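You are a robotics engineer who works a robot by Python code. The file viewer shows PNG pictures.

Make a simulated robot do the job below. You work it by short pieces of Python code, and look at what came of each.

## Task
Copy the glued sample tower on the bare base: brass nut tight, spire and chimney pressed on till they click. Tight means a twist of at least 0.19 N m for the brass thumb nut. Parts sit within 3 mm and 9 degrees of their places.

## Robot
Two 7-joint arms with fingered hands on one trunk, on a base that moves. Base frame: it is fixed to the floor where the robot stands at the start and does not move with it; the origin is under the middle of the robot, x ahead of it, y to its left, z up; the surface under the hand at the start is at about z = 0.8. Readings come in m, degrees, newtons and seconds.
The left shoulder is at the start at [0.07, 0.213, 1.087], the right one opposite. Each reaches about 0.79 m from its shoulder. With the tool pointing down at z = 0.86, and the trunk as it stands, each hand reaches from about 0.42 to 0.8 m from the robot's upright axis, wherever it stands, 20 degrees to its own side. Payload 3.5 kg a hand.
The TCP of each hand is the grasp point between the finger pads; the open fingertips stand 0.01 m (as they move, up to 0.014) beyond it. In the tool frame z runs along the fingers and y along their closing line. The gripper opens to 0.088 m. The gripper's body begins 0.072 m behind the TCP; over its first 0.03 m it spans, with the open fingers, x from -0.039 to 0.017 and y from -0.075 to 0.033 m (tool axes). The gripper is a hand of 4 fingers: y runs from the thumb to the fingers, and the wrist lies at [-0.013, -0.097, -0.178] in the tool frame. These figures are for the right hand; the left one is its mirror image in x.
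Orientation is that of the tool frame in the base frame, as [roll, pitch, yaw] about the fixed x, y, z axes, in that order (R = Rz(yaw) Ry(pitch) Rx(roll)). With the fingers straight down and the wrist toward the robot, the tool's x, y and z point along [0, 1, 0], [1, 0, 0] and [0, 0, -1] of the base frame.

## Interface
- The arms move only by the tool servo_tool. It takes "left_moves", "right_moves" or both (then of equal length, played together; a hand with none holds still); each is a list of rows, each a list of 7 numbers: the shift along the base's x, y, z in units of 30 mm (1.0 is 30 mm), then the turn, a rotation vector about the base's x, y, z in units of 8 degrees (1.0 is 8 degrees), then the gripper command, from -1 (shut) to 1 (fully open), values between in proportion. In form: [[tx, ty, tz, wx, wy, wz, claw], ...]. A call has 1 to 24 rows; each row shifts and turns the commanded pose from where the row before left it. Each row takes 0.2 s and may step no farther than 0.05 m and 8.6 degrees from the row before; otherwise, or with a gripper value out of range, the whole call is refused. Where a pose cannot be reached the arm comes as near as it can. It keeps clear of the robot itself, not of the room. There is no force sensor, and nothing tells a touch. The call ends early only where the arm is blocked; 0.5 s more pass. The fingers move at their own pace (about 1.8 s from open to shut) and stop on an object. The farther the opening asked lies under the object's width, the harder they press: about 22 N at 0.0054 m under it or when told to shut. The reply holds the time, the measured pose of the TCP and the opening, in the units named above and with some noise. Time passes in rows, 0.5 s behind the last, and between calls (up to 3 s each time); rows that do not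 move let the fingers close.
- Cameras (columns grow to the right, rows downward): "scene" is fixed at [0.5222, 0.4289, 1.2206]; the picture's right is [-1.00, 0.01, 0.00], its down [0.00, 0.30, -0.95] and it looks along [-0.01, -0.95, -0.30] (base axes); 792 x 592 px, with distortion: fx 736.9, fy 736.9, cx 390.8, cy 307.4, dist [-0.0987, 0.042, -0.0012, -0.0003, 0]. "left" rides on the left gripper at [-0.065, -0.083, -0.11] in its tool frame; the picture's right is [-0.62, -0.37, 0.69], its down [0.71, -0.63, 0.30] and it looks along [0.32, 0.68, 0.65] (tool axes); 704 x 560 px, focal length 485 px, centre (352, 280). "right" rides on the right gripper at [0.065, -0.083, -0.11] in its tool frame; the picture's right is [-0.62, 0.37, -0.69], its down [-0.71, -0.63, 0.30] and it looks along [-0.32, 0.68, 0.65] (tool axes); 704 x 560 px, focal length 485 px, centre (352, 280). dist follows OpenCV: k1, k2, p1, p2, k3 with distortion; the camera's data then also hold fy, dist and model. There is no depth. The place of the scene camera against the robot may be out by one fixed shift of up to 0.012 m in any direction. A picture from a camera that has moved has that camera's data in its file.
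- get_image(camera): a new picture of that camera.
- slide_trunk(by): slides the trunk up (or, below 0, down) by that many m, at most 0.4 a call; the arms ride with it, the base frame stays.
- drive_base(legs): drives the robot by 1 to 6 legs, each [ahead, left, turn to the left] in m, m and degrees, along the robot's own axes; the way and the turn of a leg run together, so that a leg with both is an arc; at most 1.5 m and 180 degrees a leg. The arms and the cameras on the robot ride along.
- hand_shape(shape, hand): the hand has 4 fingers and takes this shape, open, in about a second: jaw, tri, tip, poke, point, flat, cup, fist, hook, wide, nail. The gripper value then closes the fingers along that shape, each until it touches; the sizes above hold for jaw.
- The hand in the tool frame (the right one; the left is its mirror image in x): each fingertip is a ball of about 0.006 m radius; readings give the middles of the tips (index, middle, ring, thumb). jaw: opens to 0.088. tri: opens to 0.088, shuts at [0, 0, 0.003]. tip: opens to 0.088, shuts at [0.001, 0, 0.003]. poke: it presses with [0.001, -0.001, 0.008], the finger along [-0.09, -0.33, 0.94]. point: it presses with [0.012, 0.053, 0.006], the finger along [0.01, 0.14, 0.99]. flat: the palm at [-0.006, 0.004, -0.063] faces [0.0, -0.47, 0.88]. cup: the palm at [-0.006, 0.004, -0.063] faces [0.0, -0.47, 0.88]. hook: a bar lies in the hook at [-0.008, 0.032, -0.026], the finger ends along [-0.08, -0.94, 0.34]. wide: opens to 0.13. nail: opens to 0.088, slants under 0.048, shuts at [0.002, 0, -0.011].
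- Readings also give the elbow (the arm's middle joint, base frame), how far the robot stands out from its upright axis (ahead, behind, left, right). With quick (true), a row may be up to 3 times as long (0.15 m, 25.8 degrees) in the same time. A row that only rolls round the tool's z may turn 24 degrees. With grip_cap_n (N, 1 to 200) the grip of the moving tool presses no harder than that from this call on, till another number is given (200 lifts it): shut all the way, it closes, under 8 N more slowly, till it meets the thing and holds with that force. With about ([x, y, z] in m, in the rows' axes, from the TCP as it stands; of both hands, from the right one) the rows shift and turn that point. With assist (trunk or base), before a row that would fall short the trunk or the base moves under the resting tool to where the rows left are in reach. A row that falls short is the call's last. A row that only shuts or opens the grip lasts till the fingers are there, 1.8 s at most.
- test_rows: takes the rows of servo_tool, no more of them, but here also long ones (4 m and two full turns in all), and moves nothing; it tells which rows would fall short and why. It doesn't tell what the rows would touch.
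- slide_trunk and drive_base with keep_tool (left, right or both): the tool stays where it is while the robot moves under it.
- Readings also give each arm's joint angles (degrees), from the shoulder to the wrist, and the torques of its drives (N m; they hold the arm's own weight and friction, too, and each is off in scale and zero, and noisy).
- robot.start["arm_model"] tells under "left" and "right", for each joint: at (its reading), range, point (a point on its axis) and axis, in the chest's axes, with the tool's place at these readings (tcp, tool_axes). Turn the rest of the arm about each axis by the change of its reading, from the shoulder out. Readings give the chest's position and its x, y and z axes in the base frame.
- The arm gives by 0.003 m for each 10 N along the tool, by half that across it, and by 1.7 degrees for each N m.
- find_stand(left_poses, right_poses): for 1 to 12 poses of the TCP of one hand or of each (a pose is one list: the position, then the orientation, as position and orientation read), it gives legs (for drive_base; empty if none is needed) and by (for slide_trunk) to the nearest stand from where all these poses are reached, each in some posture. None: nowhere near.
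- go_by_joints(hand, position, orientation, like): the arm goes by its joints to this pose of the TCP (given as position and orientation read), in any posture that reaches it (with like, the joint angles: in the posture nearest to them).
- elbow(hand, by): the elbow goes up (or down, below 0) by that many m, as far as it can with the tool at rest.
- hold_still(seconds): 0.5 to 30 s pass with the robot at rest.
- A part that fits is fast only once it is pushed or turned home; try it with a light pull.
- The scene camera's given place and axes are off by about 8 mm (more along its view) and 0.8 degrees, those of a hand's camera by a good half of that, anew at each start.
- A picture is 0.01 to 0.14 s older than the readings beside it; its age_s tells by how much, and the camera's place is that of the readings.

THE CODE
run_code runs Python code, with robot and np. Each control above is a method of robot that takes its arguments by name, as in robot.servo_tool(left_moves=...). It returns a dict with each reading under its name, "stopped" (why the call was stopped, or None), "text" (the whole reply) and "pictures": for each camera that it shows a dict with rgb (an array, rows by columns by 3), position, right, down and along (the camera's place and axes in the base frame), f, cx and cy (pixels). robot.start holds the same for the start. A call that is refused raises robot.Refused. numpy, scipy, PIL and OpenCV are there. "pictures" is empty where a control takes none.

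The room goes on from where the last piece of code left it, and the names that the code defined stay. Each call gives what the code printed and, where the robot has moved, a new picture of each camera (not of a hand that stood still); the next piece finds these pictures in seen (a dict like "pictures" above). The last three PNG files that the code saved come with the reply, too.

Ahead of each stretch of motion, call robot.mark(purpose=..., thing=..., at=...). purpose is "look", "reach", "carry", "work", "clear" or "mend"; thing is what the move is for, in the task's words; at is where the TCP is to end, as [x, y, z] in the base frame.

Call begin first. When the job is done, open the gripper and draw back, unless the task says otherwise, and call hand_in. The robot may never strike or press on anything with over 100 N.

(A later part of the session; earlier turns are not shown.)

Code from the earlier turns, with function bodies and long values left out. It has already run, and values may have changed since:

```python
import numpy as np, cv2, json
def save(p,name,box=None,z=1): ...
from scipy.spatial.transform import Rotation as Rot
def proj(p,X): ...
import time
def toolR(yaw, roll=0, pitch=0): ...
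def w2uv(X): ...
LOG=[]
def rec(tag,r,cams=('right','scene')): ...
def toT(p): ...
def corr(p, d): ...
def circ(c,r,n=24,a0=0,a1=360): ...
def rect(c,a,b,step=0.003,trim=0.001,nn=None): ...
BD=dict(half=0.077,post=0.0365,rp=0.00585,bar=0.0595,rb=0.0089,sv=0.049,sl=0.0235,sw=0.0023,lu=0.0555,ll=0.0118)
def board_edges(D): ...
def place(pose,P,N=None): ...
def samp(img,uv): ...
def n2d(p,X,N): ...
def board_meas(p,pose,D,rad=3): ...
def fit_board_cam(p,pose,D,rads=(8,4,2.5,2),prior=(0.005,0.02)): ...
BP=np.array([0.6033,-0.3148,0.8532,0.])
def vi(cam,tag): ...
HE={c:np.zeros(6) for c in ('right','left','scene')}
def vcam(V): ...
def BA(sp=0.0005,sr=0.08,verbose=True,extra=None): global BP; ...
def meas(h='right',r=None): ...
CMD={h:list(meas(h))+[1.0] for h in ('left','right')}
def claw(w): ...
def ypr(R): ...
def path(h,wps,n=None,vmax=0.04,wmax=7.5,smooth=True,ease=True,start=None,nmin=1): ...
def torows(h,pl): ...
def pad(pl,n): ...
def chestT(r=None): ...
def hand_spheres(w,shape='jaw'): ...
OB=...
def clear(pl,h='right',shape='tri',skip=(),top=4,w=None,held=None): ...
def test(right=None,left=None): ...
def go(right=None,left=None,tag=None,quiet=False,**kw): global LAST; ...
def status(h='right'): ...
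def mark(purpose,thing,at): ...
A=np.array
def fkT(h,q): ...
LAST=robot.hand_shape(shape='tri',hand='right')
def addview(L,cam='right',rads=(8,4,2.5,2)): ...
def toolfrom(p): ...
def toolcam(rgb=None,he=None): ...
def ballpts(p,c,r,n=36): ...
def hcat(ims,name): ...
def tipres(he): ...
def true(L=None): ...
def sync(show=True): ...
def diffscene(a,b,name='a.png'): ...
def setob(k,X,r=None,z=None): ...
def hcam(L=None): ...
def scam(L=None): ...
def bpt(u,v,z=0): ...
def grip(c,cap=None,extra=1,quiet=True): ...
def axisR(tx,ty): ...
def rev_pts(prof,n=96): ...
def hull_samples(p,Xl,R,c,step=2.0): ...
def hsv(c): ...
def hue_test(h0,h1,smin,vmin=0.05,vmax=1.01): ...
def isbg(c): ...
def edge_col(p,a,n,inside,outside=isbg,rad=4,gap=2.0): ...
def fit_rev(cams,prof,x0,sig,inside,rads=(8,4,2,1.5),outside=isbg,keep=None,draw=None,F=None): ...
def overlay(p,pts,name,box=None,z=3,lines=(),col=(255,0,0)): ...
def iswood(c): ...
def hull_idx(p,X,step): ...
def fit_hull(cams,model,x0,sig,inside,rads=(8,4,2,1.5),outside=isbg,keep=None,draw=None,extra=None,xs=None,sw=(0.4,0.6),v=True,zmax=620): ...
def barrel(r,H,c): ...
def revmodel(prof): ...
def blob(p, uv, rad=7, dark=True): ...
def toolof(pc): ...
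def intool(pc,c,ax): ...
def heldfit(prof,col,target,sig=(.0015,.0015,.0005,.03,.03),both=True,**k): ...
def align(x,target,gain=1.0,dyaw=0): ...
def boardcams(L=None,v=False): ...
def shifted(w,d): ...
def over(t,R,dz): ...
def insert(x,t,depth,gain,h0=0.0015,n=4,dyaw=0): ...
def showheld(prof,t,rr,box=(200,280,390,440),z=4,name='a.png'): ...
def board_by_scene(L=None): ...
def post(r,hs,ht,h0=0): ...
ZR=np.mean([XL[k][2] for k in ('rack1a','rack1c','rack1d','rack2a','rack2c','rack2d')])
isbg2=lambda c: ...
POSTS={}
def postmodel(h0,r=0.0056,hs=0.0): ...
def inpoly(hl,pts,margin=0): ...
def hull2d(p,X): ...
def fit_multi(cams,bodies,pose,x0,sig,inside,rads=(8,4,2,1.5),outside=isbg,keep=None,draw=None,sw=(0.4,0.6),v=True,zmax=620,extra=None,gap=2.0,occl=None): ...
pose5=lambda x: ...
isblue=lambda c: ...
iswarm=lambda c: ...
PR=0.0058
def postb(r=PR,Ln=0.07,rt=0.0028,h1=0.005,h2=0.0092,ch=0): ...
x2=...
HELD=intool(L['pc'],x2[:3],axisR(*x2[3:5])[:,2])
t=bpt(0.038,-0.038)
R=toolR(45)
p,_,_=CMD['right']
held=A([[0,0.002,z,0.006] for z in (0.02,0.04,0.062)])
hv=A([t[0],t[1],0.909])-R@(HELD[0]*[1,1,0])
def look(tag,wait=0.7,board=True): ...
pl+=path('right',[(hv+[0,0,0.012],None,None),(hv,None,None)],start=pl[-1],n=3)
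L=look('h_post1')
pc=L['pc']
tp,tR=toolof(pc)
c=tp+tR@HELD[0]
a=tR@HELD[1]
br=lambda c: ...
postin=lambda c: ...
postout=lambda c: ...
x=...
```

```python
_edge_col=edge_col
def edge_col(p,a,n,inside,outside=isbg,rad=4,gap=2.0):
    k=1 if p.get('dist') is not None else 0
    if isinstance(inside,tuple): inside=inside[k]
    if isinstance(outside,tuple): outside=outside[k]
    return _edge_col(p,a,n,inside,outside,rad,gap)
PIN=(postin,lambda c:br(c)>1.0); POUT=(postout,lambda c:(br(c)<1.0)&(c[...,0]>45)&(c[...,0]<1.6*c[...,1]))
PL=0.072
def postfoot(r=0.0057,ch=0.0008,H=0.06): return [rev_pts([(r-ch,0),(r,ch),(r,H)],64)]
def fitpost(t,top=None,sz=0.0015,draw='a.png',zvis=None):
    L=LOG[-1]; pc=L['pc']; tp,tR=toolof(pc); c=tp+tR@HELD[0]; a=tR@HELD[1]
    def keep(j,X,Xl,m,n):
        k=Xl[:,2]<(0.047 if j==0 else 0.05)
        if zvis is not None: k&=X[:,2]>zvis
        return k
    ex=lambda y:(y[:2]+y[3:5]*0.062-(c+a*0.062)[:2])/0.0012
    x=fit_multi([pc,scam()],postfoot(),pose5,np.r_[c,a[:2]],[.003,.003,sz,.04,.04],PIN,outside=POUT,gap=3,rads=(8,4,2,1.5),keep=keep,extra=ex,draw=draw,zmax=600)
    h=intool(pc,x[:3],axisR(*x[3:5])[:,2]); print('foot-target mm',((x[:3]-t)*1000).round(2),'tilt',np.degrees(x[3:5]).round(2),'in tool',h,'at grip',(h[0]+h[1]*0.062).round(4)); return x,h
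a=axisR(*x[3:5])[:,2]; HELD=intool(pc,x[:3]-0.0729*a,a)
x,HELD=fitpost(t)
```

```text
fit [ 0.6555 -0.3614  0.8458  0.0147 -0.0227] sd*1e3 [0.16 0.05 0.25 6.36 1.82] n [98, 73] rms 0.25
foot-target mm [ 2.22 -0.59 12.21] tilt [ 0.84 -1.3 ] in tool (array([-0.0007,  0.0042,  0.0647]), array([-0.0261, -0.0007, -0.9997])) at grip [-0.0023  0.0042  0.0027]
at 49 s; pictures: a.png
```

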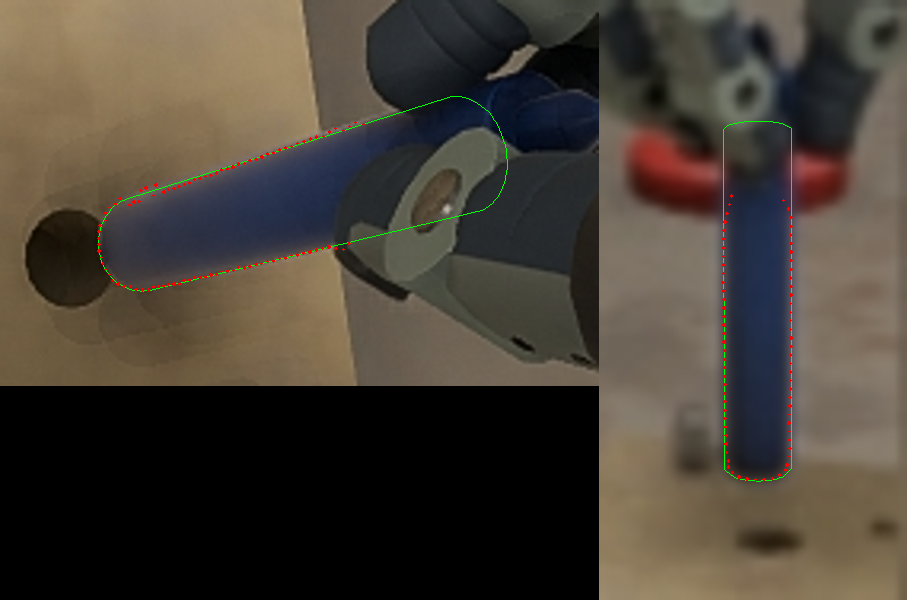

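```python
w=align(x,t+[0,0,0.002],1.0)
go([shifted(w,[0,0,0.007]),shifted(w,[0,0,0.003]),w],quiet=True); L=look('i_post1')
x,HELD=fitpost(t,sz=0.0005)
```

```text
[i_post1] pose [ 0.6493 -0.3619  0.9   ] [45.1  -1.48 -0.06] nb 130 | est-cmd mm [ 0.69  0.24 -0.3 ] deg [ 0.08 -0.06 -0.02] | rep-est [-0.67  0.14 -0.09] w 0.0041
fit [ 0.6544 -0.3604  0.8348 -0.0121 -0.0036] sd*1e3 [0.16 0.05 0.24 5.86 1.82] n [94, 74] rms 0.22
foot-target mm [1.08 0.42 1.18] tilt [-0.7  -0.21] in tool (array([-0.0009,  0.0045,  0.0652]), array([-0.0197, -0.0101, -0.9998])) at grip [-0.0021  0.0039  0.0033]
at 50 s; pictures: scene, right, a.png
```

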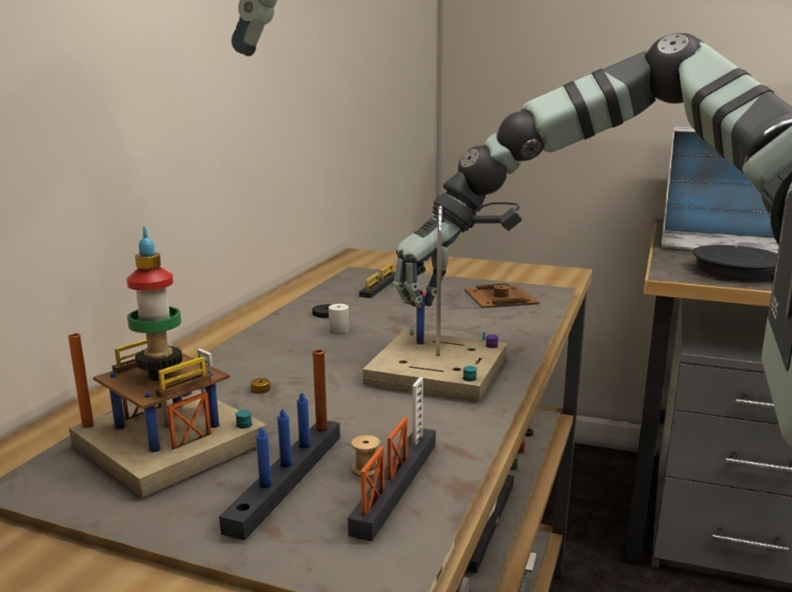

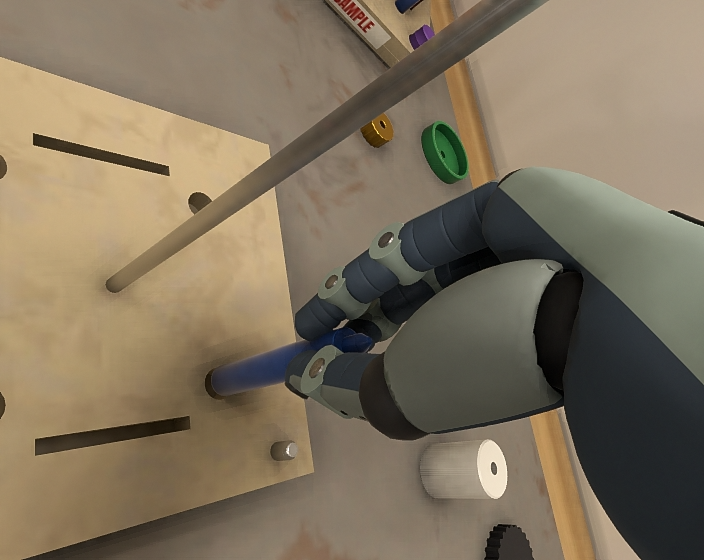

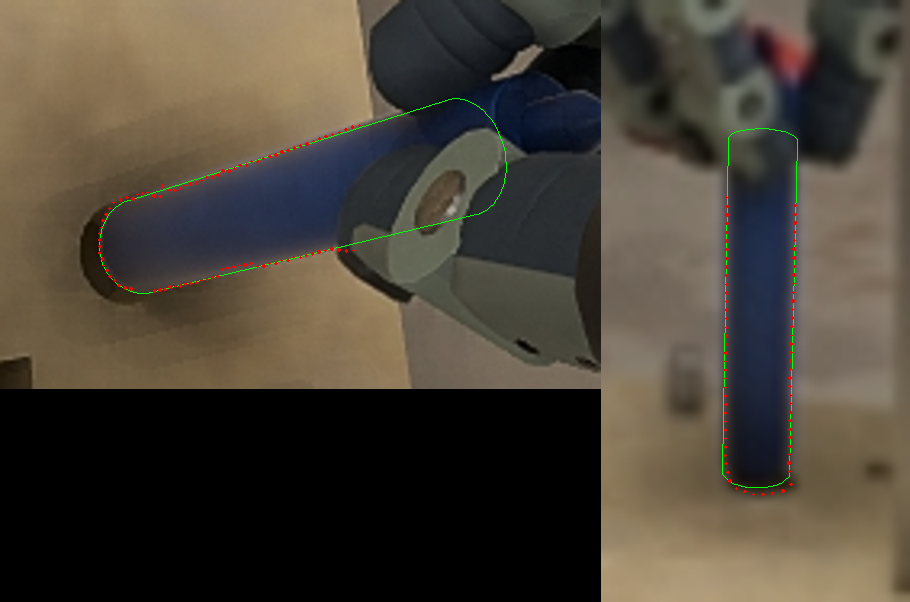

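```python
def ins2(x,t,depth,g=0.75,n=4,gain=0,dyaw=0):
    tt=A([x[0]+g*(t[0]-x[0]),x[1]+g*(t[1]-x[1]),x[2]-0.0003]); w=align(x,tt,gain,dyaw)
    return [w]+path('right',[shifted(w,[0,0,t[2]-depth-tt[2]])],start=w,n=n)
go(ins2(x,t,0.012),quiet=True); L=look('d_post1')
def showpost(t,name='a.png'):
    L=LOG[-1]; p=L['pc']; tp,tR=toolof(p); c=tp+tR@HELD[0]; a=tR@HELD[1]; print('pred foot-target',((c-t)*1000).round(2))
    B=[(b+[0,0,0.072])@axisR(*a[:2]).T+c for b in postb(Ln=0.072)]; ims=[]
    for q,box,z in ((p,(180,290,400,430),4),(scam(),np.r_[proj(scam(),t)-[25,70],proj(scam(),t)+[25,10]],7)):
        hs=[hull2d(q,b) for b in B]; ims.append(overlay(q,proj(q,circ(t,BD['rp'],24)[0]),None,box,z,lines=[np.vstack([h,h[:1]]) for h in hs]))
    hcat(ims,name)
showpost(t)
```

```text
[d_post1] pose [ 0.6478 -0.3621  0.8866] [45.1  -1.59 -0.09] nb 139 | est-cmd mm [-0.65  0.11 -0.16] deg [-0.06 -0.11 -0.  ] | rep-est [ 0.45  0.47 -0.98] w 0.0039
pred foot-target [ -0.26   0.15 -12.15]
at 52 s; pictures: scene, right, a.png
```

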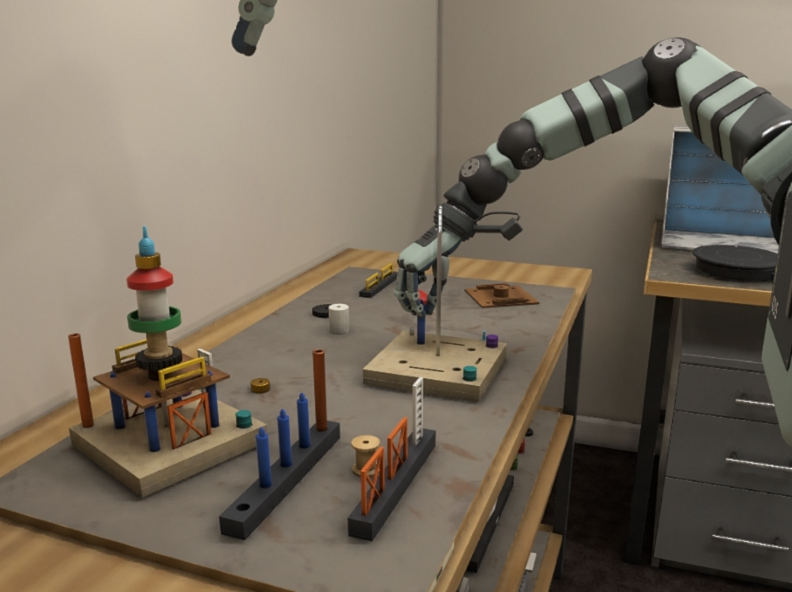

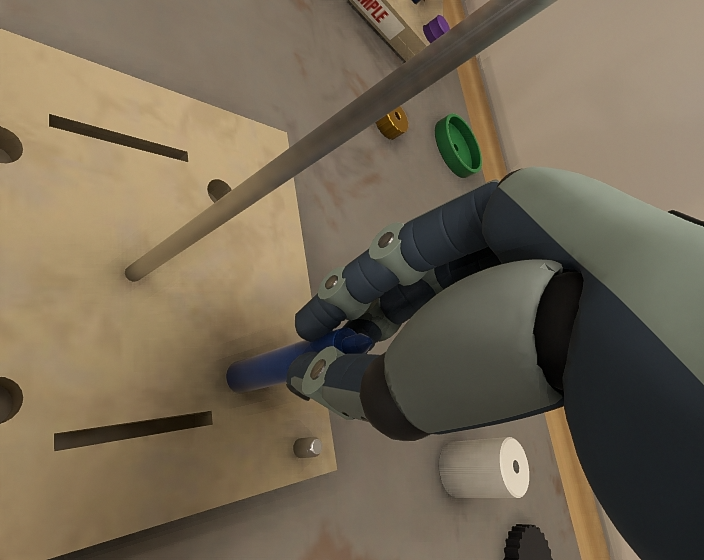

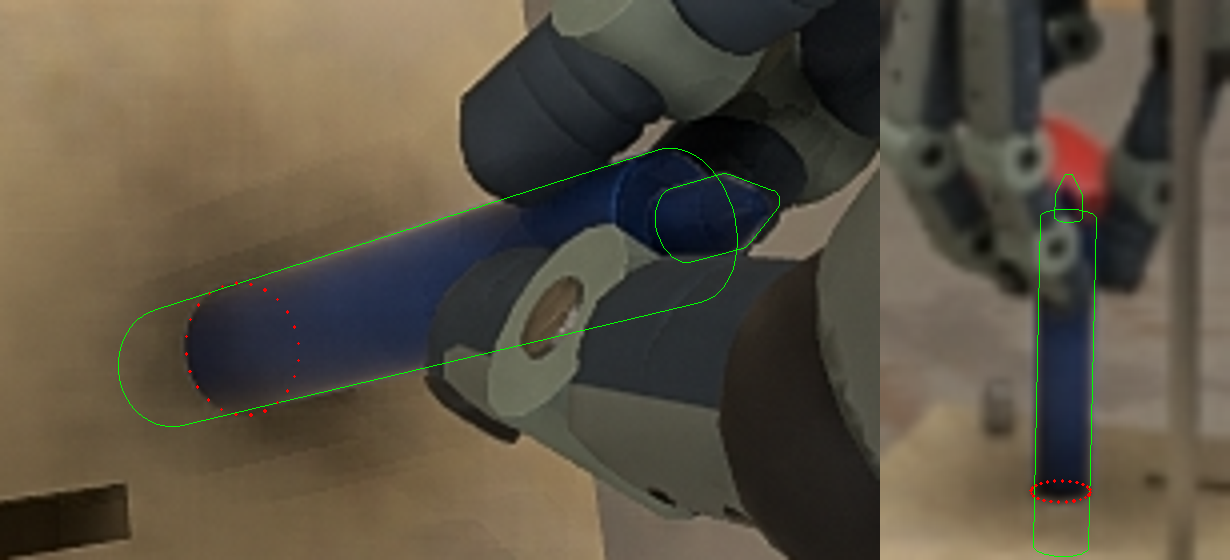

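```python
w=shifted(CMD['right'],[0.0003,0,-0.0035]); go([w],quiet=True)
mark('clear','blue post',w[0]+[0,0,0.03])
go([[w[0],w[1],claw(0.022)]],quiet=True); L=look('r_post1')
def fitstanding(t,zs,cams=None,draw='a.png',zmin=None):
    x=fit_multi(cams or [LOG[-1]['pc'],scam()],postb(Ln=0.056),pose5,[t[0],t[1],zs,0,0],[.002,.002,.003,.03,.03],(isblue,PIN[1]),outside=(iswarm,POUT[1]),gap=3,rads=(8,4,2,1.5),keep=lambda j,X,Xl,m,n:X[:,2]>(zmin or BP[2]+0.01),draw=draw,extra=lambda y:(y[:2]-y[3:5]*0.056-A(t[:2]))/0.0004)
    print('shoulder-hole mm',((x[:3]-t)*1000).round(2)); return x
x=fitstanding(t,BP[2]+0.056)
```

```text
[r_post1] pose [ 0.6479 -0.362   0.8837] [45.09 -1.58 -0.09] nb 138 | est-cmd mm [-0.24  0.07  0.54] deg [ 0.01  0.01 -0.01] | rep-est [0.17 1.24 0.15] w 0.0217
fit [ 0.6534 -0.3609  0.8915  0.0034 -0.0033] sd*1e3 [0.2  0.04 0.21 6.35 4.66] n [26, 67] rms 0.2
shoulder-hole mm [ 0.08 -0.07 57.92]
at 54 s; pictures: scene, right, a.png
```

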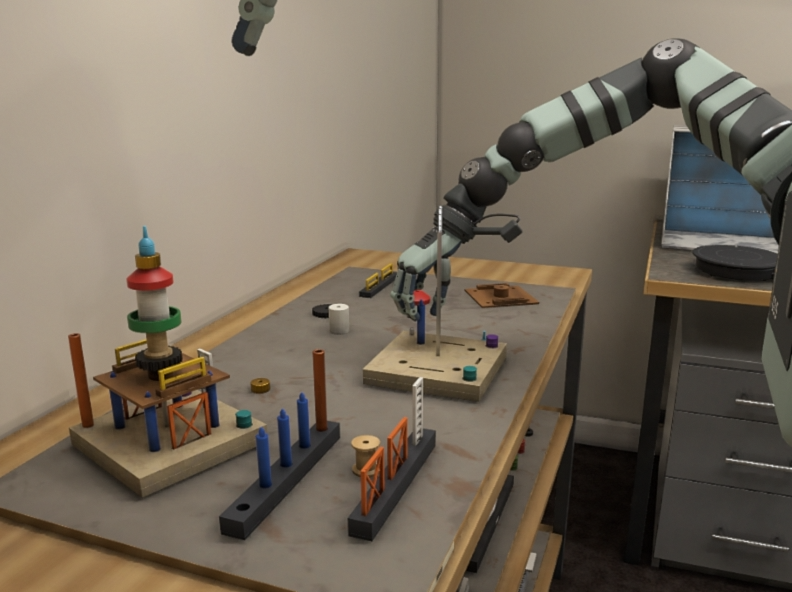

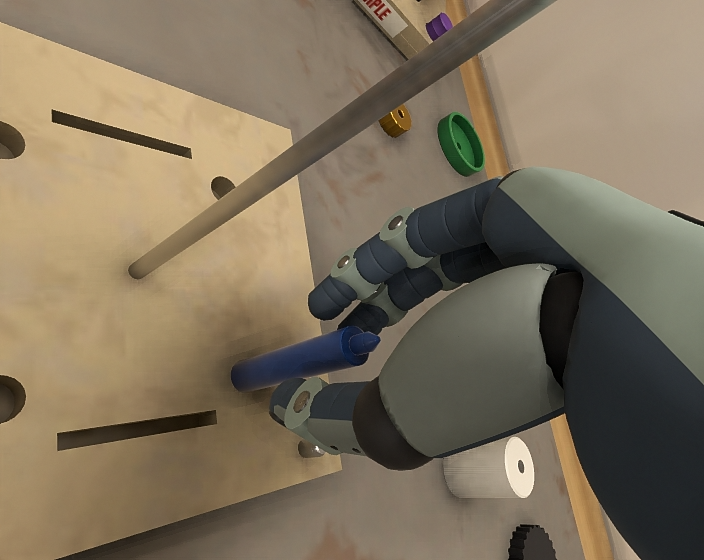

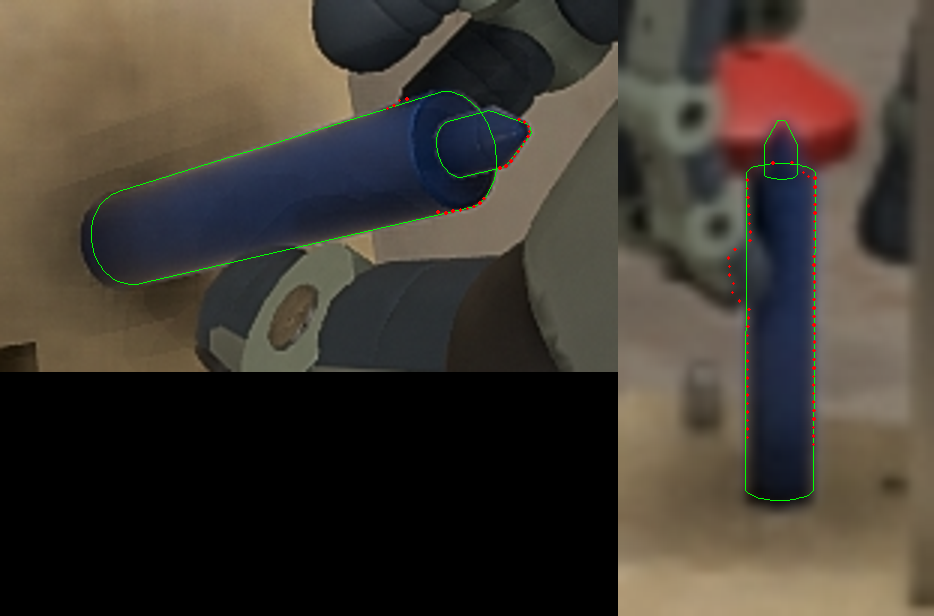

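```python
setob('postC',t+[0,0,0.067],r=0.0058)
for tg in ('i_purple','h_teal','h_post1','i_post1','r_post1'):
    addview([L for L in LOG if L['tag']==tg][0])
old=(BP.copy(),HE['right'].copy())
_ex=lambda he:tipres(he)
t0=time.time(); BA(sp=0.0008,sr=0.1,extra=tipres); print(time.time()-t0, BP-old[0])
```

```text
i_purple board fit [ 1.01 -0.25 -0.44] [-0.02  0.04 -0.02] 201 0.14
h_teal board fit [-1.89 -0.29 -0.33] [-0.    0.07 -0.04] 124 0.17
h_post1 board fit [-0.72 -0.95  0.33] [-0.05  0.1  -0.12] 135 0.19
i_post1 board fit [ 0.8  -0.31  0.18] [ 0.1   0.07 -0.01] 130 0.17
r_post1 board fit [-0.25 -0.97 -0.19] [-0.03 -0.02 -0.13] 138 0.18
cost 179.04938463024908 BP [ 0.615  -0.3225  0.8341 -0.0076] sd [0.0007 0.0005 0.0009 0.1105]
{'half': np.float64(80.1), 'post': np.float64(38.03), 'rp': np.float64(6.21), 'bar': np.float64(62.06), 'rb': np.float64(9.35), 'sv': np.float64(51.05), 'sl': np.float64(24.47), 'sw': np.float64(2.34), 'lu': np.float64(58.05), 'll': np.float64(12.36)}
right [2.8886 4.7014 4.468 ] [-0.2036 -0.1113  0.1039] sd [0.4035 0.4422 0.9477]
left [-0.8526  0.5968 -2.0623] [-0.4298  0.1305  0.0473] sd [1.26   1.0052 1.1569]
scene [-1.6699  2.6848 -0.8696] [-0.6306 -0.2761  0.305 ] sd [2.2641 1.4657 2.1951]
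right start [ 0.37  0.51 -0.08] [ 0.06 -0.01  0.02]
left start [0.05 0.33 0.13] [ 0.01  0.01 -0.04]
right stand1 [ 0.03 -0.22 -0.21] [-0.04  0.04  0.02]
scene stand1 [ 0.  0. -0.] [ 0. -0.  0.]
left stand1 [-0.26 -0.26 -0.  ] [-0.01  0.02  0.05]
right v1 [-0.05 -0.24 -0.44] [-0.01  0.03 -0.05]
right v2b [ 0.07  0.79 -0.42] [0.   0.04 0.1 ]
right g_purple [ 0.04 -0.15  0.37] [-0.01 -0.08  0.05]
right c_purple [-0.44 -0.2   0.33] [-0.02 -0.02  0.06]
right h_purple [0.56 0.7  0.58] [ 0.01 -0.06 -0.03]
right i_purple [ 1.09 -0.12 -0.4 ] [-0.03  0.02  0.  ]
right h_teal [-1.72 -0.2  -0.32] [-0.01  0.04 -0.01]
right h_post1 [-0.69 -0.58  0.32] [-0.05  0.05 -0.08]
right i_post1 [0.82 0.17 0.21] [0.07 0.02 0.  ]
right r_post1 [ 0.01 -0.62 -0.11] [-0.02 -0.01 -0.08]
{('b', 0): 0.14, ('b', 2): 0.16, ('b', 3): 0.24, ('b', 4): 0.12, ('b', 5): 0.17, ('b', 6): 0.1, ('b', 7): 0.1, ('b', 8): 0.1, ('b', 9): 0.13, ('b', 10): 0.14, ('b', 11): 0.16, ('b', 12): 0.17, ('b', 13): 0.17, ('b', 14): 0.19}
21.047563314437866 [-0.0003  0.0003  0.0005 -0.0472]
at 54 s; pictures: none, as the robot has not moved
```

```python
ZT=BP[2]-0.024; ZR+=0.0005
def refit(L):
    p=hcam(L); L['pc']=corr(p,fit_board_cam(p,BP,BD,(6,3,2),prior=(0.0015,0.003))[0]); return L['pc']
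ims=[]
for tg in ('h_teal','h_purple','r_post1'):
    L=[L for L in LOG if L['tag']==tg][0]; tp,tR=toolof(refit(L)); ps=scam(L); tips=[tp+tR@A(L['r']['right_fingertips'][k]) for k in (0,1,3)]; u=proj(ps,tp)
    ims.append(overlay(ps,np.vstack([ballpts(ps,c,0.006,24) for c in tips]),None,np.r_[u-[26,30],u+[26,20]],10))
hcat(ims,'a.png'); CMD['right'][:2]=toolof(LOG[-1]['pc'])
```

```text
at 54 s; pictures: a.png
```

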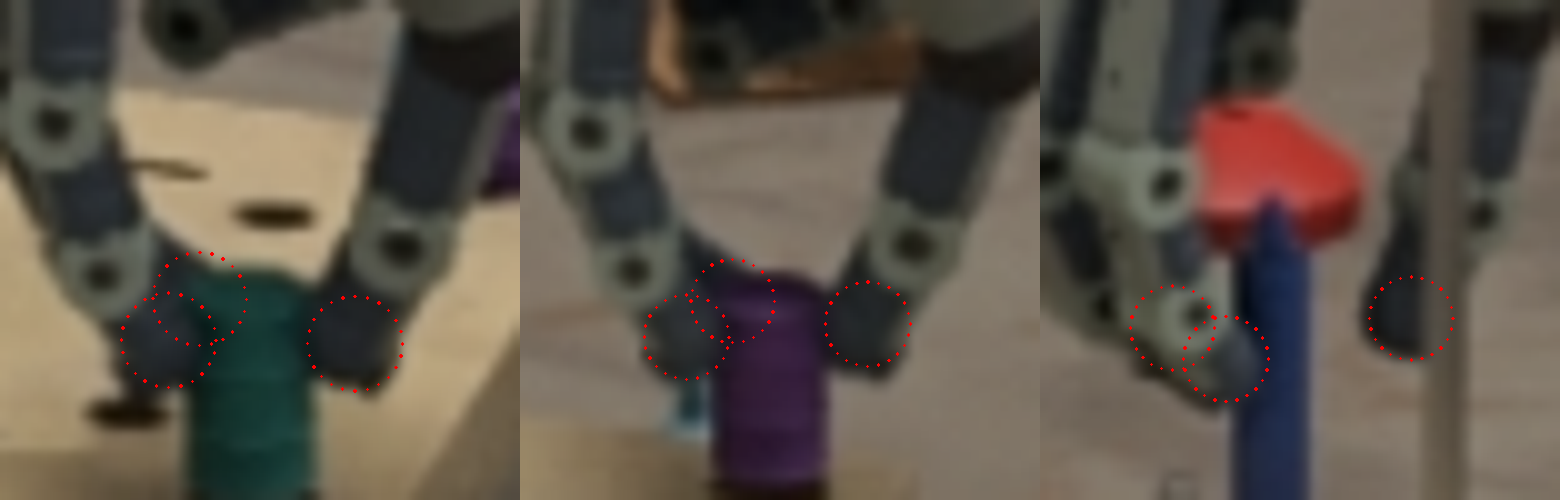

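```python
def post_hover(k,yaw):
    g=POSTS[k]; R=toolR(yaw); return A([g[0],g[1],0.906])-R@A([-0.001,0.0035,0]),R
def post_grasp(k,yaw):
    global HELD
    g=POSTS[k]; L=look('a_'+k,board=False)
    x=fit_multi([L['pc']],postb(Ln=0.05),pose5,[g[0],g[1],0.8845,0,0],[.003,.003,.0007,.005,.005],isblue,outside=iswarm,gap=3,rads=(12,6,3,1.5),keep=lambda j,X,Xl,m,n:X[:,2]>ZR+0.012,draw='b.png')
    assert np.linalg.norm(x[:2]-g[:2])<0.005
    R=toolR(yaw); gp=x[:3]-R@A([-0.001,0.0035,-0.006])
    go(path('right',[(gp,R,claw(0.022))],n=3)+[[gp,R,-1]]*2,quiet=True,grip_cap_n=7); print(LAST['right_fingertips']); L=look('c_'+k,board=False)
    x2=fit_multi([L['pc']],postb(Ln=0.05),pose5,np.r_[x[:3],0,0],[.002,.002,.0005,.02,.02],isblue,outside=iswarm,gap=3,keep=lambda j,X,Xl,m,n:X[:,2]>ZR+0.012,draw='c.png')
    a=axisR(*x2[3:5])[:,2]; print('shoulder in tool',intool(L['pc'],x2[:3],a)); HELD=intool(L['pc'],x2[:3]-0.072*a,a); OB.pop(k)
    assert 0.002<LAST['right_grip_width']<0.009
hp,R=post_hover('post2',30); p,R0_,_=CMD['right']
mark('reach','blue post',hp-[0,0,0.027])
pl=path('right',[(p+[0,0,0.04],toolR(45),None),(A([0.605,-0.41,0.94]),None,None),(A([0.525,-0.37,0.945]),None,None),(A([0.525,-0.22,0.955]),toolR(38),None),(A([0.61,-0.03,0.96]),toolR(30),claw(0.028)),(hp+[0,0,0.04],R,None),(hp,R,None)],vmax=0.046)
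clear(pl,skip=['postC'],top=4)
go(pl,quiet=True); post_grasp('post2',30)
```

```text
n 17 ik 0.1 q [122. -15.  45.  71.  29. -12. -20.] clear mm: [('post2', 8, 17, 0), ('rod', 26, 1, 39), ('post3', 26, 17, 28), ('lad', 44, 12, 28)]
[a_post2] pose [0.6711 0.0493 0.9053] [29.84 -0.12  0.42] nb 0 | est-cmd mm [ 0.17  0.48 -0.75] deg [-0.31  0.3  -0.16] | rep-est [ 0.25  0.72 -1.12] w 0.0265
fit [ 0.6735  0.0493  0.8858 -0.0006  0.0011] sd*1e3 [0.3  0.04 0.35 4.38 1.51] n [86] rms 0.16
[[0.0072, 0.0052, 0.0033], [-0.0081, 0.0094, 0.0033], [-0.0216, -0.0064, -0.0529], [0.0, -0.0088, 0.0036]]
[c_post2] pose [0.6697 0.0484 0.8795] [29.74 -0.19  0.37] nb 0 | est-cmd mm [-0.25 -0.03 -0.34] deg [-0.35  0.22 -0.27] | rep-est [-0.37 -0.05 -0.5 ] w 0.0034
fit [ 0.6723  0.047   0.886   0.0084 -0.0336] sd*1e3 [ 0.62  0.06  0.44 16.5   3.04] n [29] rms 0.19
shoulder in tool (array([-0.0025,  0.0016, -0.0065]), array([-0.0367, -0.0158, -0.9992]))
at 61 s; pictures: scene, right, b.png, c.png
```

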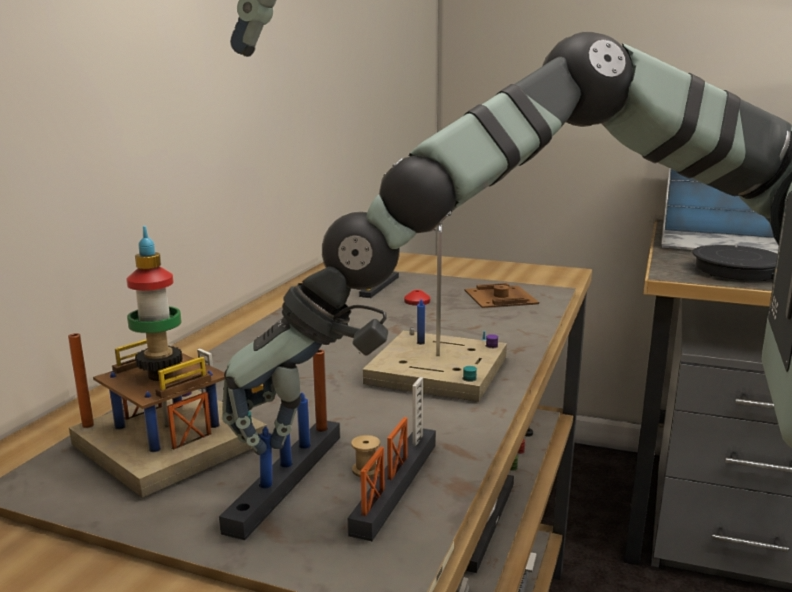

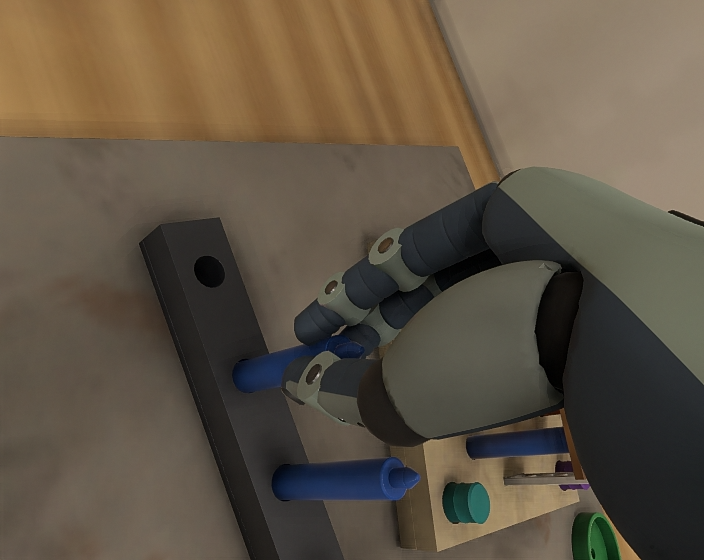

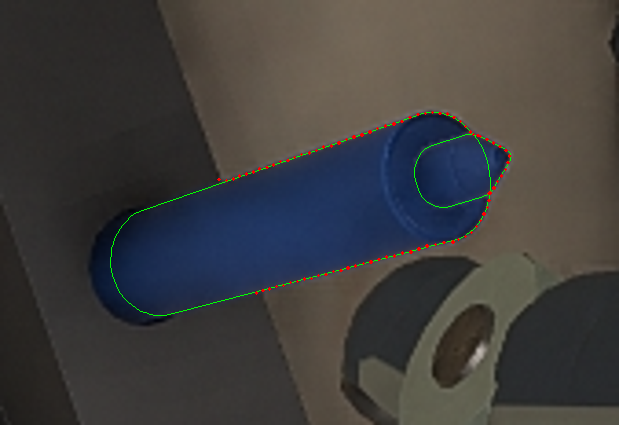

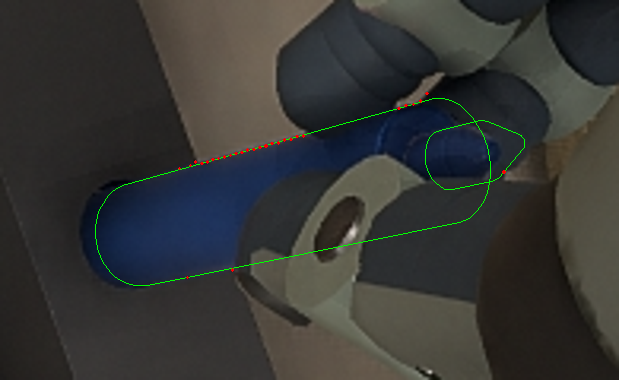

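```python
HELD=(A([0.0,0.003,0.067]),A([-0.03,0,-1.]))
t=bpt(0.038,0.038); R=toolR(-47); p,Rc,_=CMD['right']
mark('carry','blue post',[t[0],t[1],0.885])
hv=t+[0,0,0.012]-R@HELD[0]
pl=path('right',[(p+[0,0,0.027],None,None)],n=3,ease=False)
pl+=path('right',[(p+[-0.005,0,0.125],toolR(20),None),(A([0.645,-0.08,1.015]),toolR(-15),None),(A([0.66,-0.2,0.97]),toolR(-42),None),(hv+[0.008,0.02,0.025],R,None)],start=pl[-1],vmax=0.045)
pl+=path('right',[(hv+[0,0,0.012],None,None),(hv,None,None)],start=pl[-1],n=3)
clear(pl,w=0.01,held=held,top=5); test(pl+[shifted(pl[-1],[0,0,-0.03])])
```

```text
n 20 ik 0.1 q [132.   9.  35.  98.  63.  -6.  33.] clear mm: [('floor', 4, 1, 59), ('rod', 12, 20, 49), ('post3', 20, 1, 26), ('chim', 26, 11, 59), ('post4', 44, 1, 27)]
every row is in reach
right fingertips at the last pose, as now bent (base frame): [[0.517, -0.5, 0.882], [0.504, -0.508, 0.882], [0.487, -0.499, 0.938], [0.505, -0.489, 0.882]]
at 61 s; pictures: scene
```

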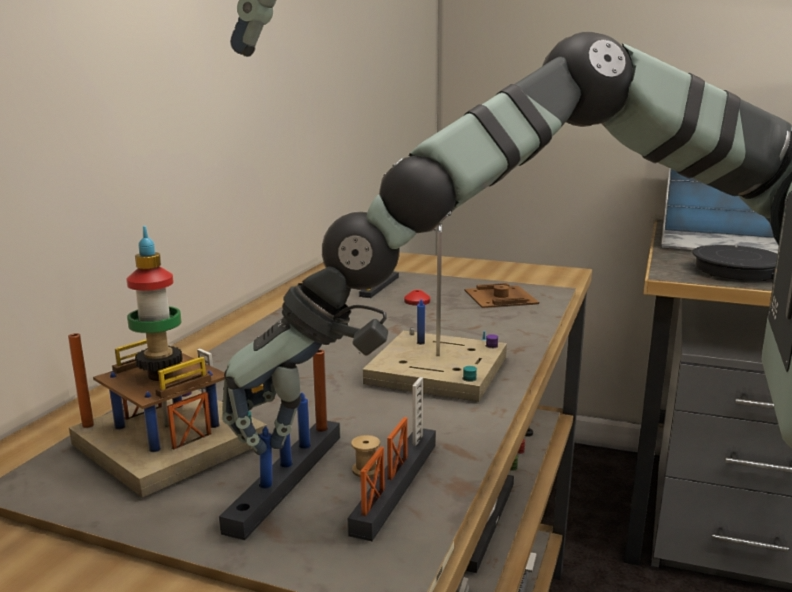

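```python
go(pl); L=look('h_post2'); x,HELD=fitpost(t,sz=0.003)
```

```text
t65.2 right at [ 0.653  -0.2828  0.915 ] ypr [-47.1  -0.3   0.2] err mm [ 2.1 -0.4  1.9] deg [-0.06  0.36 -0.1 ] w 0.0046 
  q [132.2, 8.7, 36.7, 97.3, 64.4, -6.4, 32.7] tq [14.58, -0.01, 3.09, -3.08, 0.53, 0.27, 0.05] elb [ 0.404 -0.319  1.268] chest [ 0.1024 -0.0782  1.0859]
[h_post2] pose [ 0.652  -0.2807  0.9137] [-47.1   -0.28   0.16] nb 113 | est-cmd mm [1.1  1.62 0.59] deg [-0.07  0.31 -0.1 ] | rep-est [ 0.18 -1.29  0.07] w 0.0046
fit [ 0.6529 -0.2816  0.8482 -0.0128 -0.0598] sd*1e3 [ 0.07  0.24  0.37  2.32 11.69] n [96, 79] rms 0.29
foot-target mm [-0.08  2.95 14.07] tilt [-0.74 -3.42] in tool (array([0.0004, 0.0014, 0.0655]), array([-0.0549,  0.0322, -0.998 ])) at grip [-0.003   0.0034  0.0036]
at 65 s; pictures: scene, right, a.png
```

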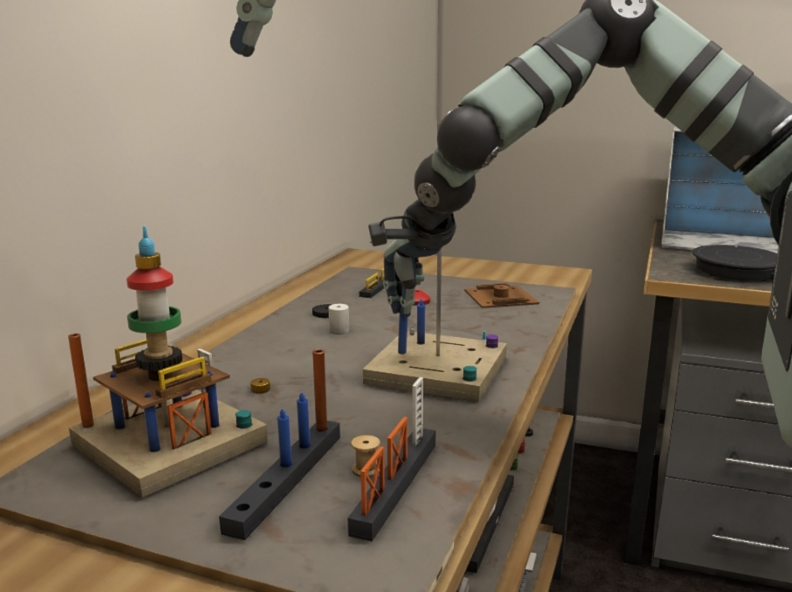

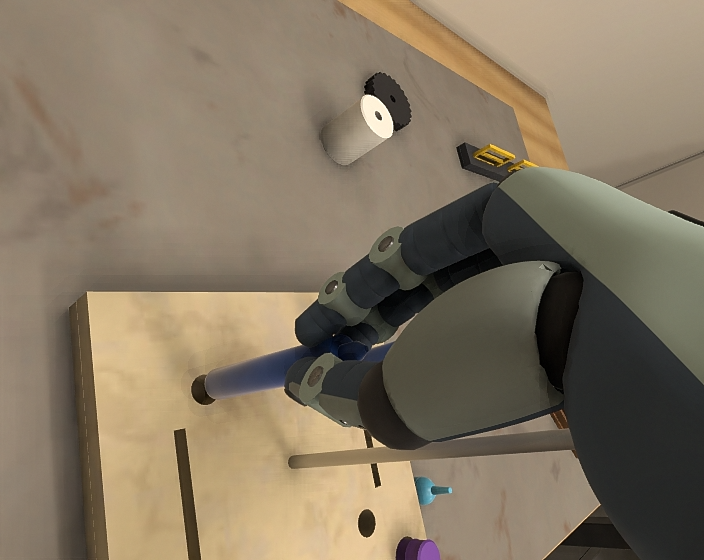

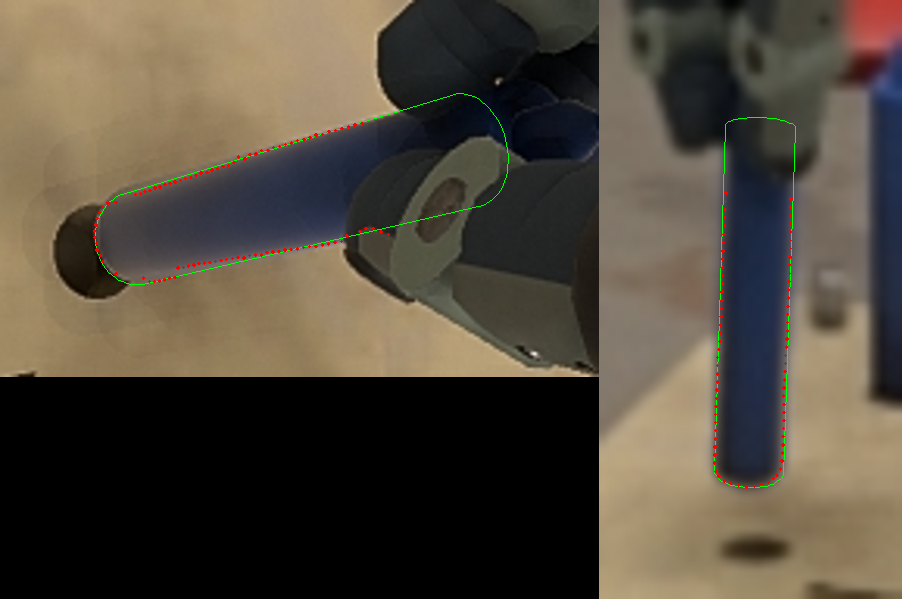

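```python
def edge_col(p,a,n,inside,outside=isbg,rad=4,gap=2.0):
    k=1 if p.get('dist') is not None else 0
    if isinstance(inside,tuple): inside=inside[k]
    if isinstance(outside,tuple): outside=outside[k]
    ok,m=_edge_col(p,a,n,inside,outside,rad,gap); return ok,m+(0.2*n if k else 0)
x,HELD=fitpost(t,sz=0.003)
w=align(x,t+[0,0,0.0025],0.8)
go([shifted(w,[0,0,0.008]),shifted(w,[0,0,0.004]),w],quiet=True); L=look('i_post2')
def fitpost_low(t):
    global HELD
    L=LOG[-1]; pc=L['pc']; tp,tR=toolof(pc); c=tp+tR@HELD[0]; a=tR@HELD[1]
    keep=lambda j,X,Xl,m,n:(Xl[:,2]<0.047)&((j==0)|(Xl[:,2]>0.005))
    x=fit_multi([pc,scam()],postfoot(),pose5,np.r_[c,a[:2]],[.0006,.0006,.0002,.01,.01],PIN,outside=POUT,gap=3,rads=(4,2,1.5),keep=keep,draw='a.png',zmax=600)
    print('pred',((c-t)*1000).round(2),'foot-target mm',((x[:3]-t)*1000).round(2),'tilt',np.degrees(x[3:5]).round(2)); return x
x=fitpost_low(t)
```

```text
fit [ 0.6538 -0.2822  0.8473 -0.0381 -0.0419] sd*1e3 [ 0.07  0.25  0.39  2.43 11.64] n [92, 79] rms 0.32
foot-target mm [ 0.86  2.34 13.22] tilt [-2.18 -2.4 ] in tool (array([0.0006, 0.0025, 0.0664]), array([-0.0612,  0.002 , -0.9981])) at grip [-0.0032  0.0026  0.0045]
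[i_post2] pose [ 0.6539 -0.2812  0.9035] [-47.06  -2.62  -0.  ] nb 109 | est-cmd mm [ 0.66 -0.36  0.61] deg [ 0.21 -0.14  0.04] | rep-est [-0.55 -0.73 -0.15] w 0.0048
fit [ 0.6526 -0.2855  0.8372  0.0223 -0.0113] sd*1e3 [0.05 0.18 0.19 2.03 8.18] n [84, 60] rms 0.33
pred [ 0.82 -0.12  3.1 ] foot-target mm [-0.37 -0.93  3.07] tilt [ 1.28 -0.65]
at 66 s; pictures: scene, right, a.png
```

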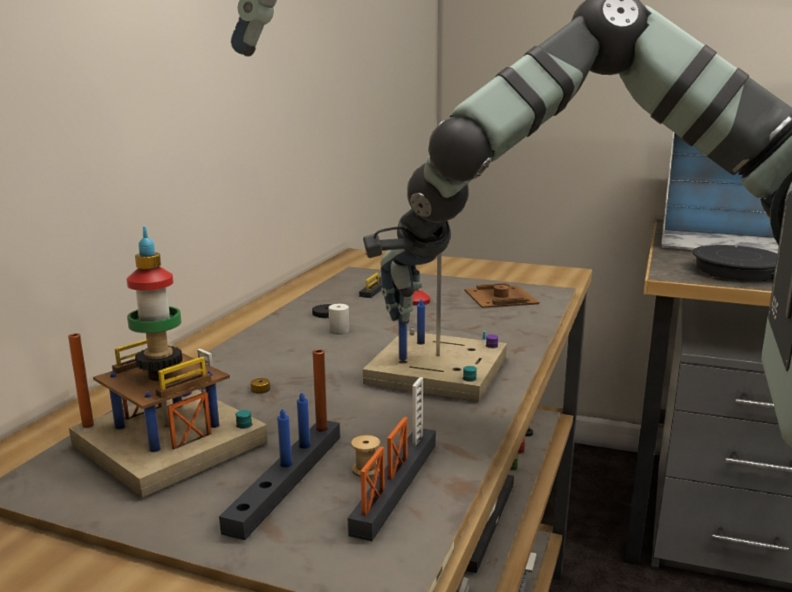

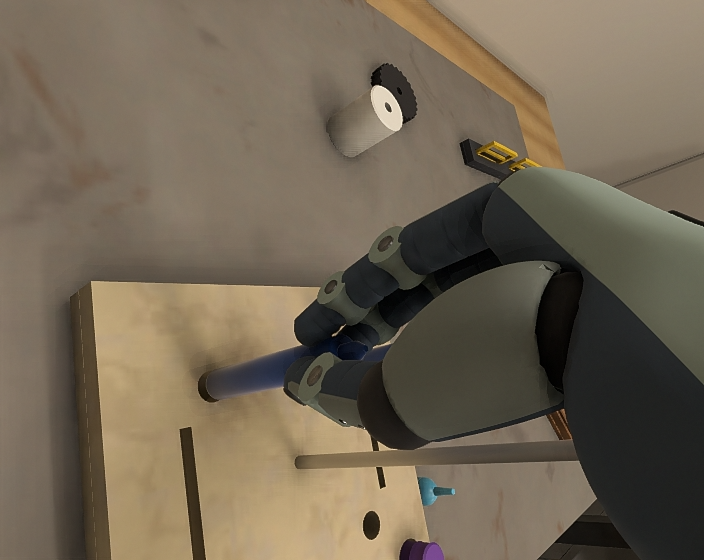

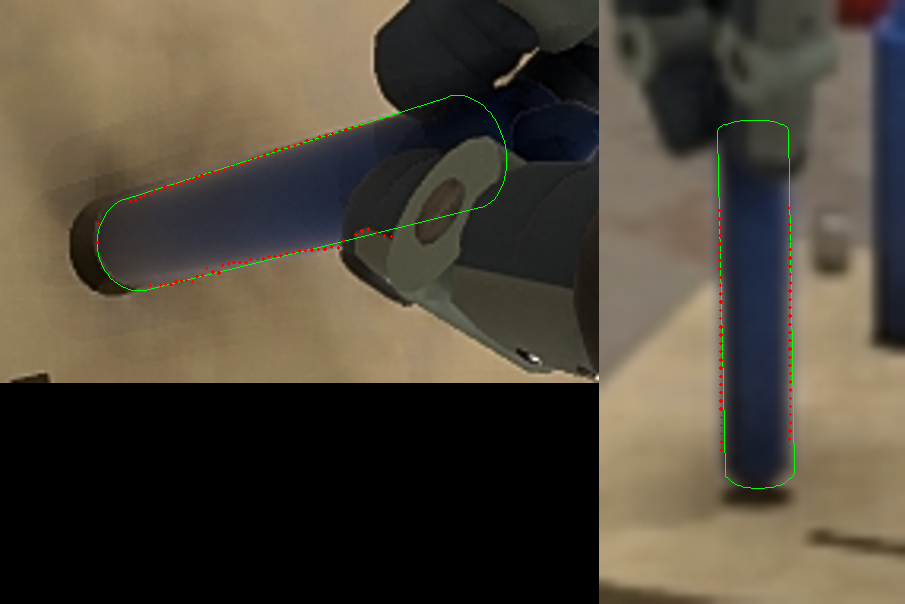

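```python
pc=L['pc']; im=pc['rgb'].astype(np.float32); ratio=br(im)
vis=np.clip((ratio-0.5)/0.6,0,1); vis=(cv2.applyColorMap((vis*255).astype(np.uint8),cv2.COLORMAP_TURBO))[...,::-1]
B=postfoot()[0]@axisR(*x[3:5]).T+x[:3]; h=hull2d(pc,B); box=(190,345,280,415)
a=overlay(pc,proj(pc,circ(t,BD['rp'],24)[0]),None,box,8,lines=[]); b=overlay(dict(rgb=np.ascontiguousarray(vis)),np.zeros((0,2)),None,box,8,lines=[np.vstack([h,h[:1]])])
hcat([a,b],'a.png')
for col in (222,240,260): print(col,[f'{r}:{ratio[r,col]:.2f}' for r in range(355,405) if 0.6<ratio[r,col]<1.0])
```

```text
222 ['355:0.61', '356:0.61', '357:0.60', '358:0.60', '359:0.61', '360:0.61', '362:0.61', '363:0.61', '364:0.60', '365:0.62', '366:0.67', '367:0.66', '368:0.74', '369:0.79', '370:0.81', '371:0.84', '372:0.88', '373:0.89', '374:0.93', '375:0.96', '376:0.96', '377:0.96', '381:0.98', '382:0.96', '383:0.96', '384:0.95', '385:0.96', '386:0.95', '387:0.95', '388:0.92', '389:0.90', '390:0.92', '391:0.91', '392:0.90', '393:0.89', '394:0.88', '395:0.86', '396:0.86', '397:0.87', '398:0.81', '399:0.73', '400:0.66', '401:0.63', '402:0.62', '403:0.63', '404:0.62']
240 ['356:0.61', '357:0.61', '358:0.60', '359:0.61', '360:0.61', '361:0.65', '362:0.70', '363:0.76', '364:0.78', '365:0.83', '366:0.88', '367:0.94', '368:0.98', '392:0.95', '393:0.89', '394:0.85', '395:0.77', '396:0.68', '397:0.62', '399:0.60', '400:0.60']
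260 ['355:0.66', '356:0.72', '357:0.81', '358:0.91', '359:0.99', '389:0.99', '390:0.91', '391:0.81', '392:0.70', '393:0.64', '394:0.63', '395:0.62', '396:0.62', '397:0.62', '398:0.61', '400:0.60', '403:0.61', '404:0.60']
at 66 s; pictures: a.png
```

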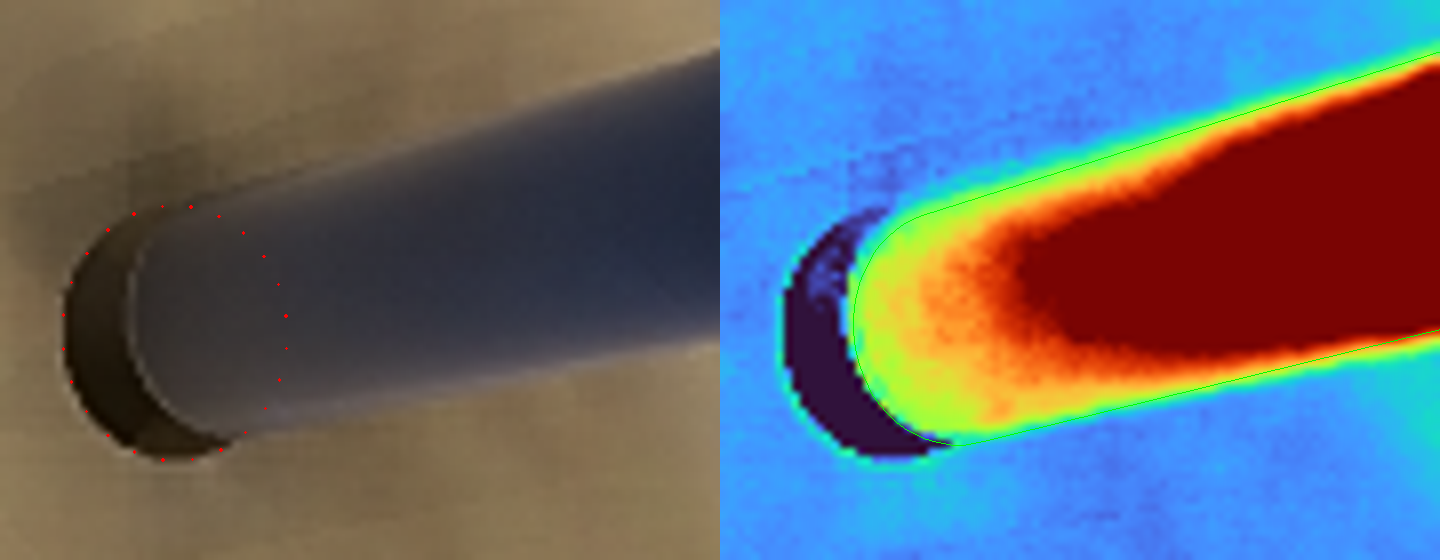

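```python
class Level:
    def __init__(s,f,delta,lo,hi): s.f,s.delta,s.lo,s.hi=f,delta,lo,hi
def edge_level(p,a,n,lv,rad):
    img=p['rgb'].astype(np.float32); s=np.arange(rad+2.5,-rad-2.01,-0.25); v=lv.f(samp(img,a[:,None]+s[None,:,None]*n[:,None]))
    bg=np.median(v[:,:5],axis=1); thr=np.maximum(bg+lv.delta,lv.lo); ab=v>thr[:,None]; k=ab.argmax(1); i=np.arange(len(k))
    ok=ab.any(1)&(k>4)&(k<len(s)-7)&(bg<lv.hi); k=np.clip(k,1,len(s)-7); ok&=v[i,k+6]>thr
    off=s[k]+0.25*(v[i,k]-thr)/np.maximum(v[i,k]-v[i,k-1],1e-6); H,W=img.shape[:2]
    return ok&(a[:,0]>4)&(a[:,0]<W-4)&(a[:,1]>4)&(a[:,1]<H-4),a+off[:,None]*n
def edge_col(p,a,n,inside,outside=isbg,rad=4,gap=2.0):
    k=1 if p.get('dist') is not None else 0
    if isinstance(inside,tuple): inside=inside[k]
    if isinstance(outside,tuple): outside=outside[k]
    if isinstance(inside,Level): return edge_level(p,a,n,inside,rad)
    ok,m=_edge_col(p,a,n,inside,outside,rad,gap); return ok,m+(0.2*n if k else 0)
PIN=(Level(br,0.1,0.71,0.82),PIN[1])
def postfoot(r=0.0059,ch=0.0006,H=0.06): return [rev_pts([(r-ch,0),(r,ch),(r,H)],64)]
Lh=[L for L in LOG if L['tag']=='h_post2'][0]
def fitpost(t,sz=0.0015,draw='a.png',L=None,low=False):
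    L=L or LOG[-1]; pc=L['pc']; tp,tR=toolof(pc); c=tp+tR@HELD[0]; a=tR@HELD[1]
    keep=lambda j,X,Xl,m,n:(Xl[:,2]<(0.038 if j==0 else 0.048))&((j==0)|(not low)|(Xl[:,2]>0.005))
    ex=lambda y:(y[:2]+y[3:5]*0.062-(c+a*0.062)[:2])/0.001
    x=fit_multi([pc,scam(L)],postfoot(),pose5,np.r_[c,a[:2]],[.003,.003,sz,.04,.04],PIN,outside=POUT,gap=3,rads=(8,4,3,2),keep=keep,extra=ex,draw=draw,zmax=600)
    h=intool(pc,x[:3],axisR(*x[3:5])[:,2]); print('foot-target mm',((x[:3]-t)*1000).round(2),'tilt',np.degrees(x[3:5]).round(2),'in tool',h,'at grip',(h[0]+h[1]*0.062).round(4)); return x,h
x,HELD=fitpost(t,0.003,'b.png',Lh)
x,_=fitpost(t,0.0002,low=True)
```

```text
fit [ 0.6531 -0.2819  0.8487 -0.0301 -0.007 ] sd*1e3 [ 0.04  0.2   0.33  1.83 10.48] n [87, 76] rms 0.18
foot-target mm [ 0.13  2.64 14.59] tilt [-1.73 -0.4 ] in tool (array([0.0003, 0.0018, 0.065 ]), array([-0.0317, -0.0181, -0.9993])) at grip [-0.0017  0.0007  0.003 ]
fit [ 0.653  -0.285   0.8386 -0.0017  0.0485] sd*1e3 [0.03 0.14 0.19 1.78 9.71] n [85, 59] rms 0.24
foot-target mm [ 0.03 -0.5   4.46] tilt [-0.1   2.78] in tool (array([-0.0003,  0.0022,  0.065 ]), array([-0.014 , -0.0366, -0.9992])) at grip [-0.0011 -0.      0.0031]
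at 66 s; pictures: b.png, a.png
```

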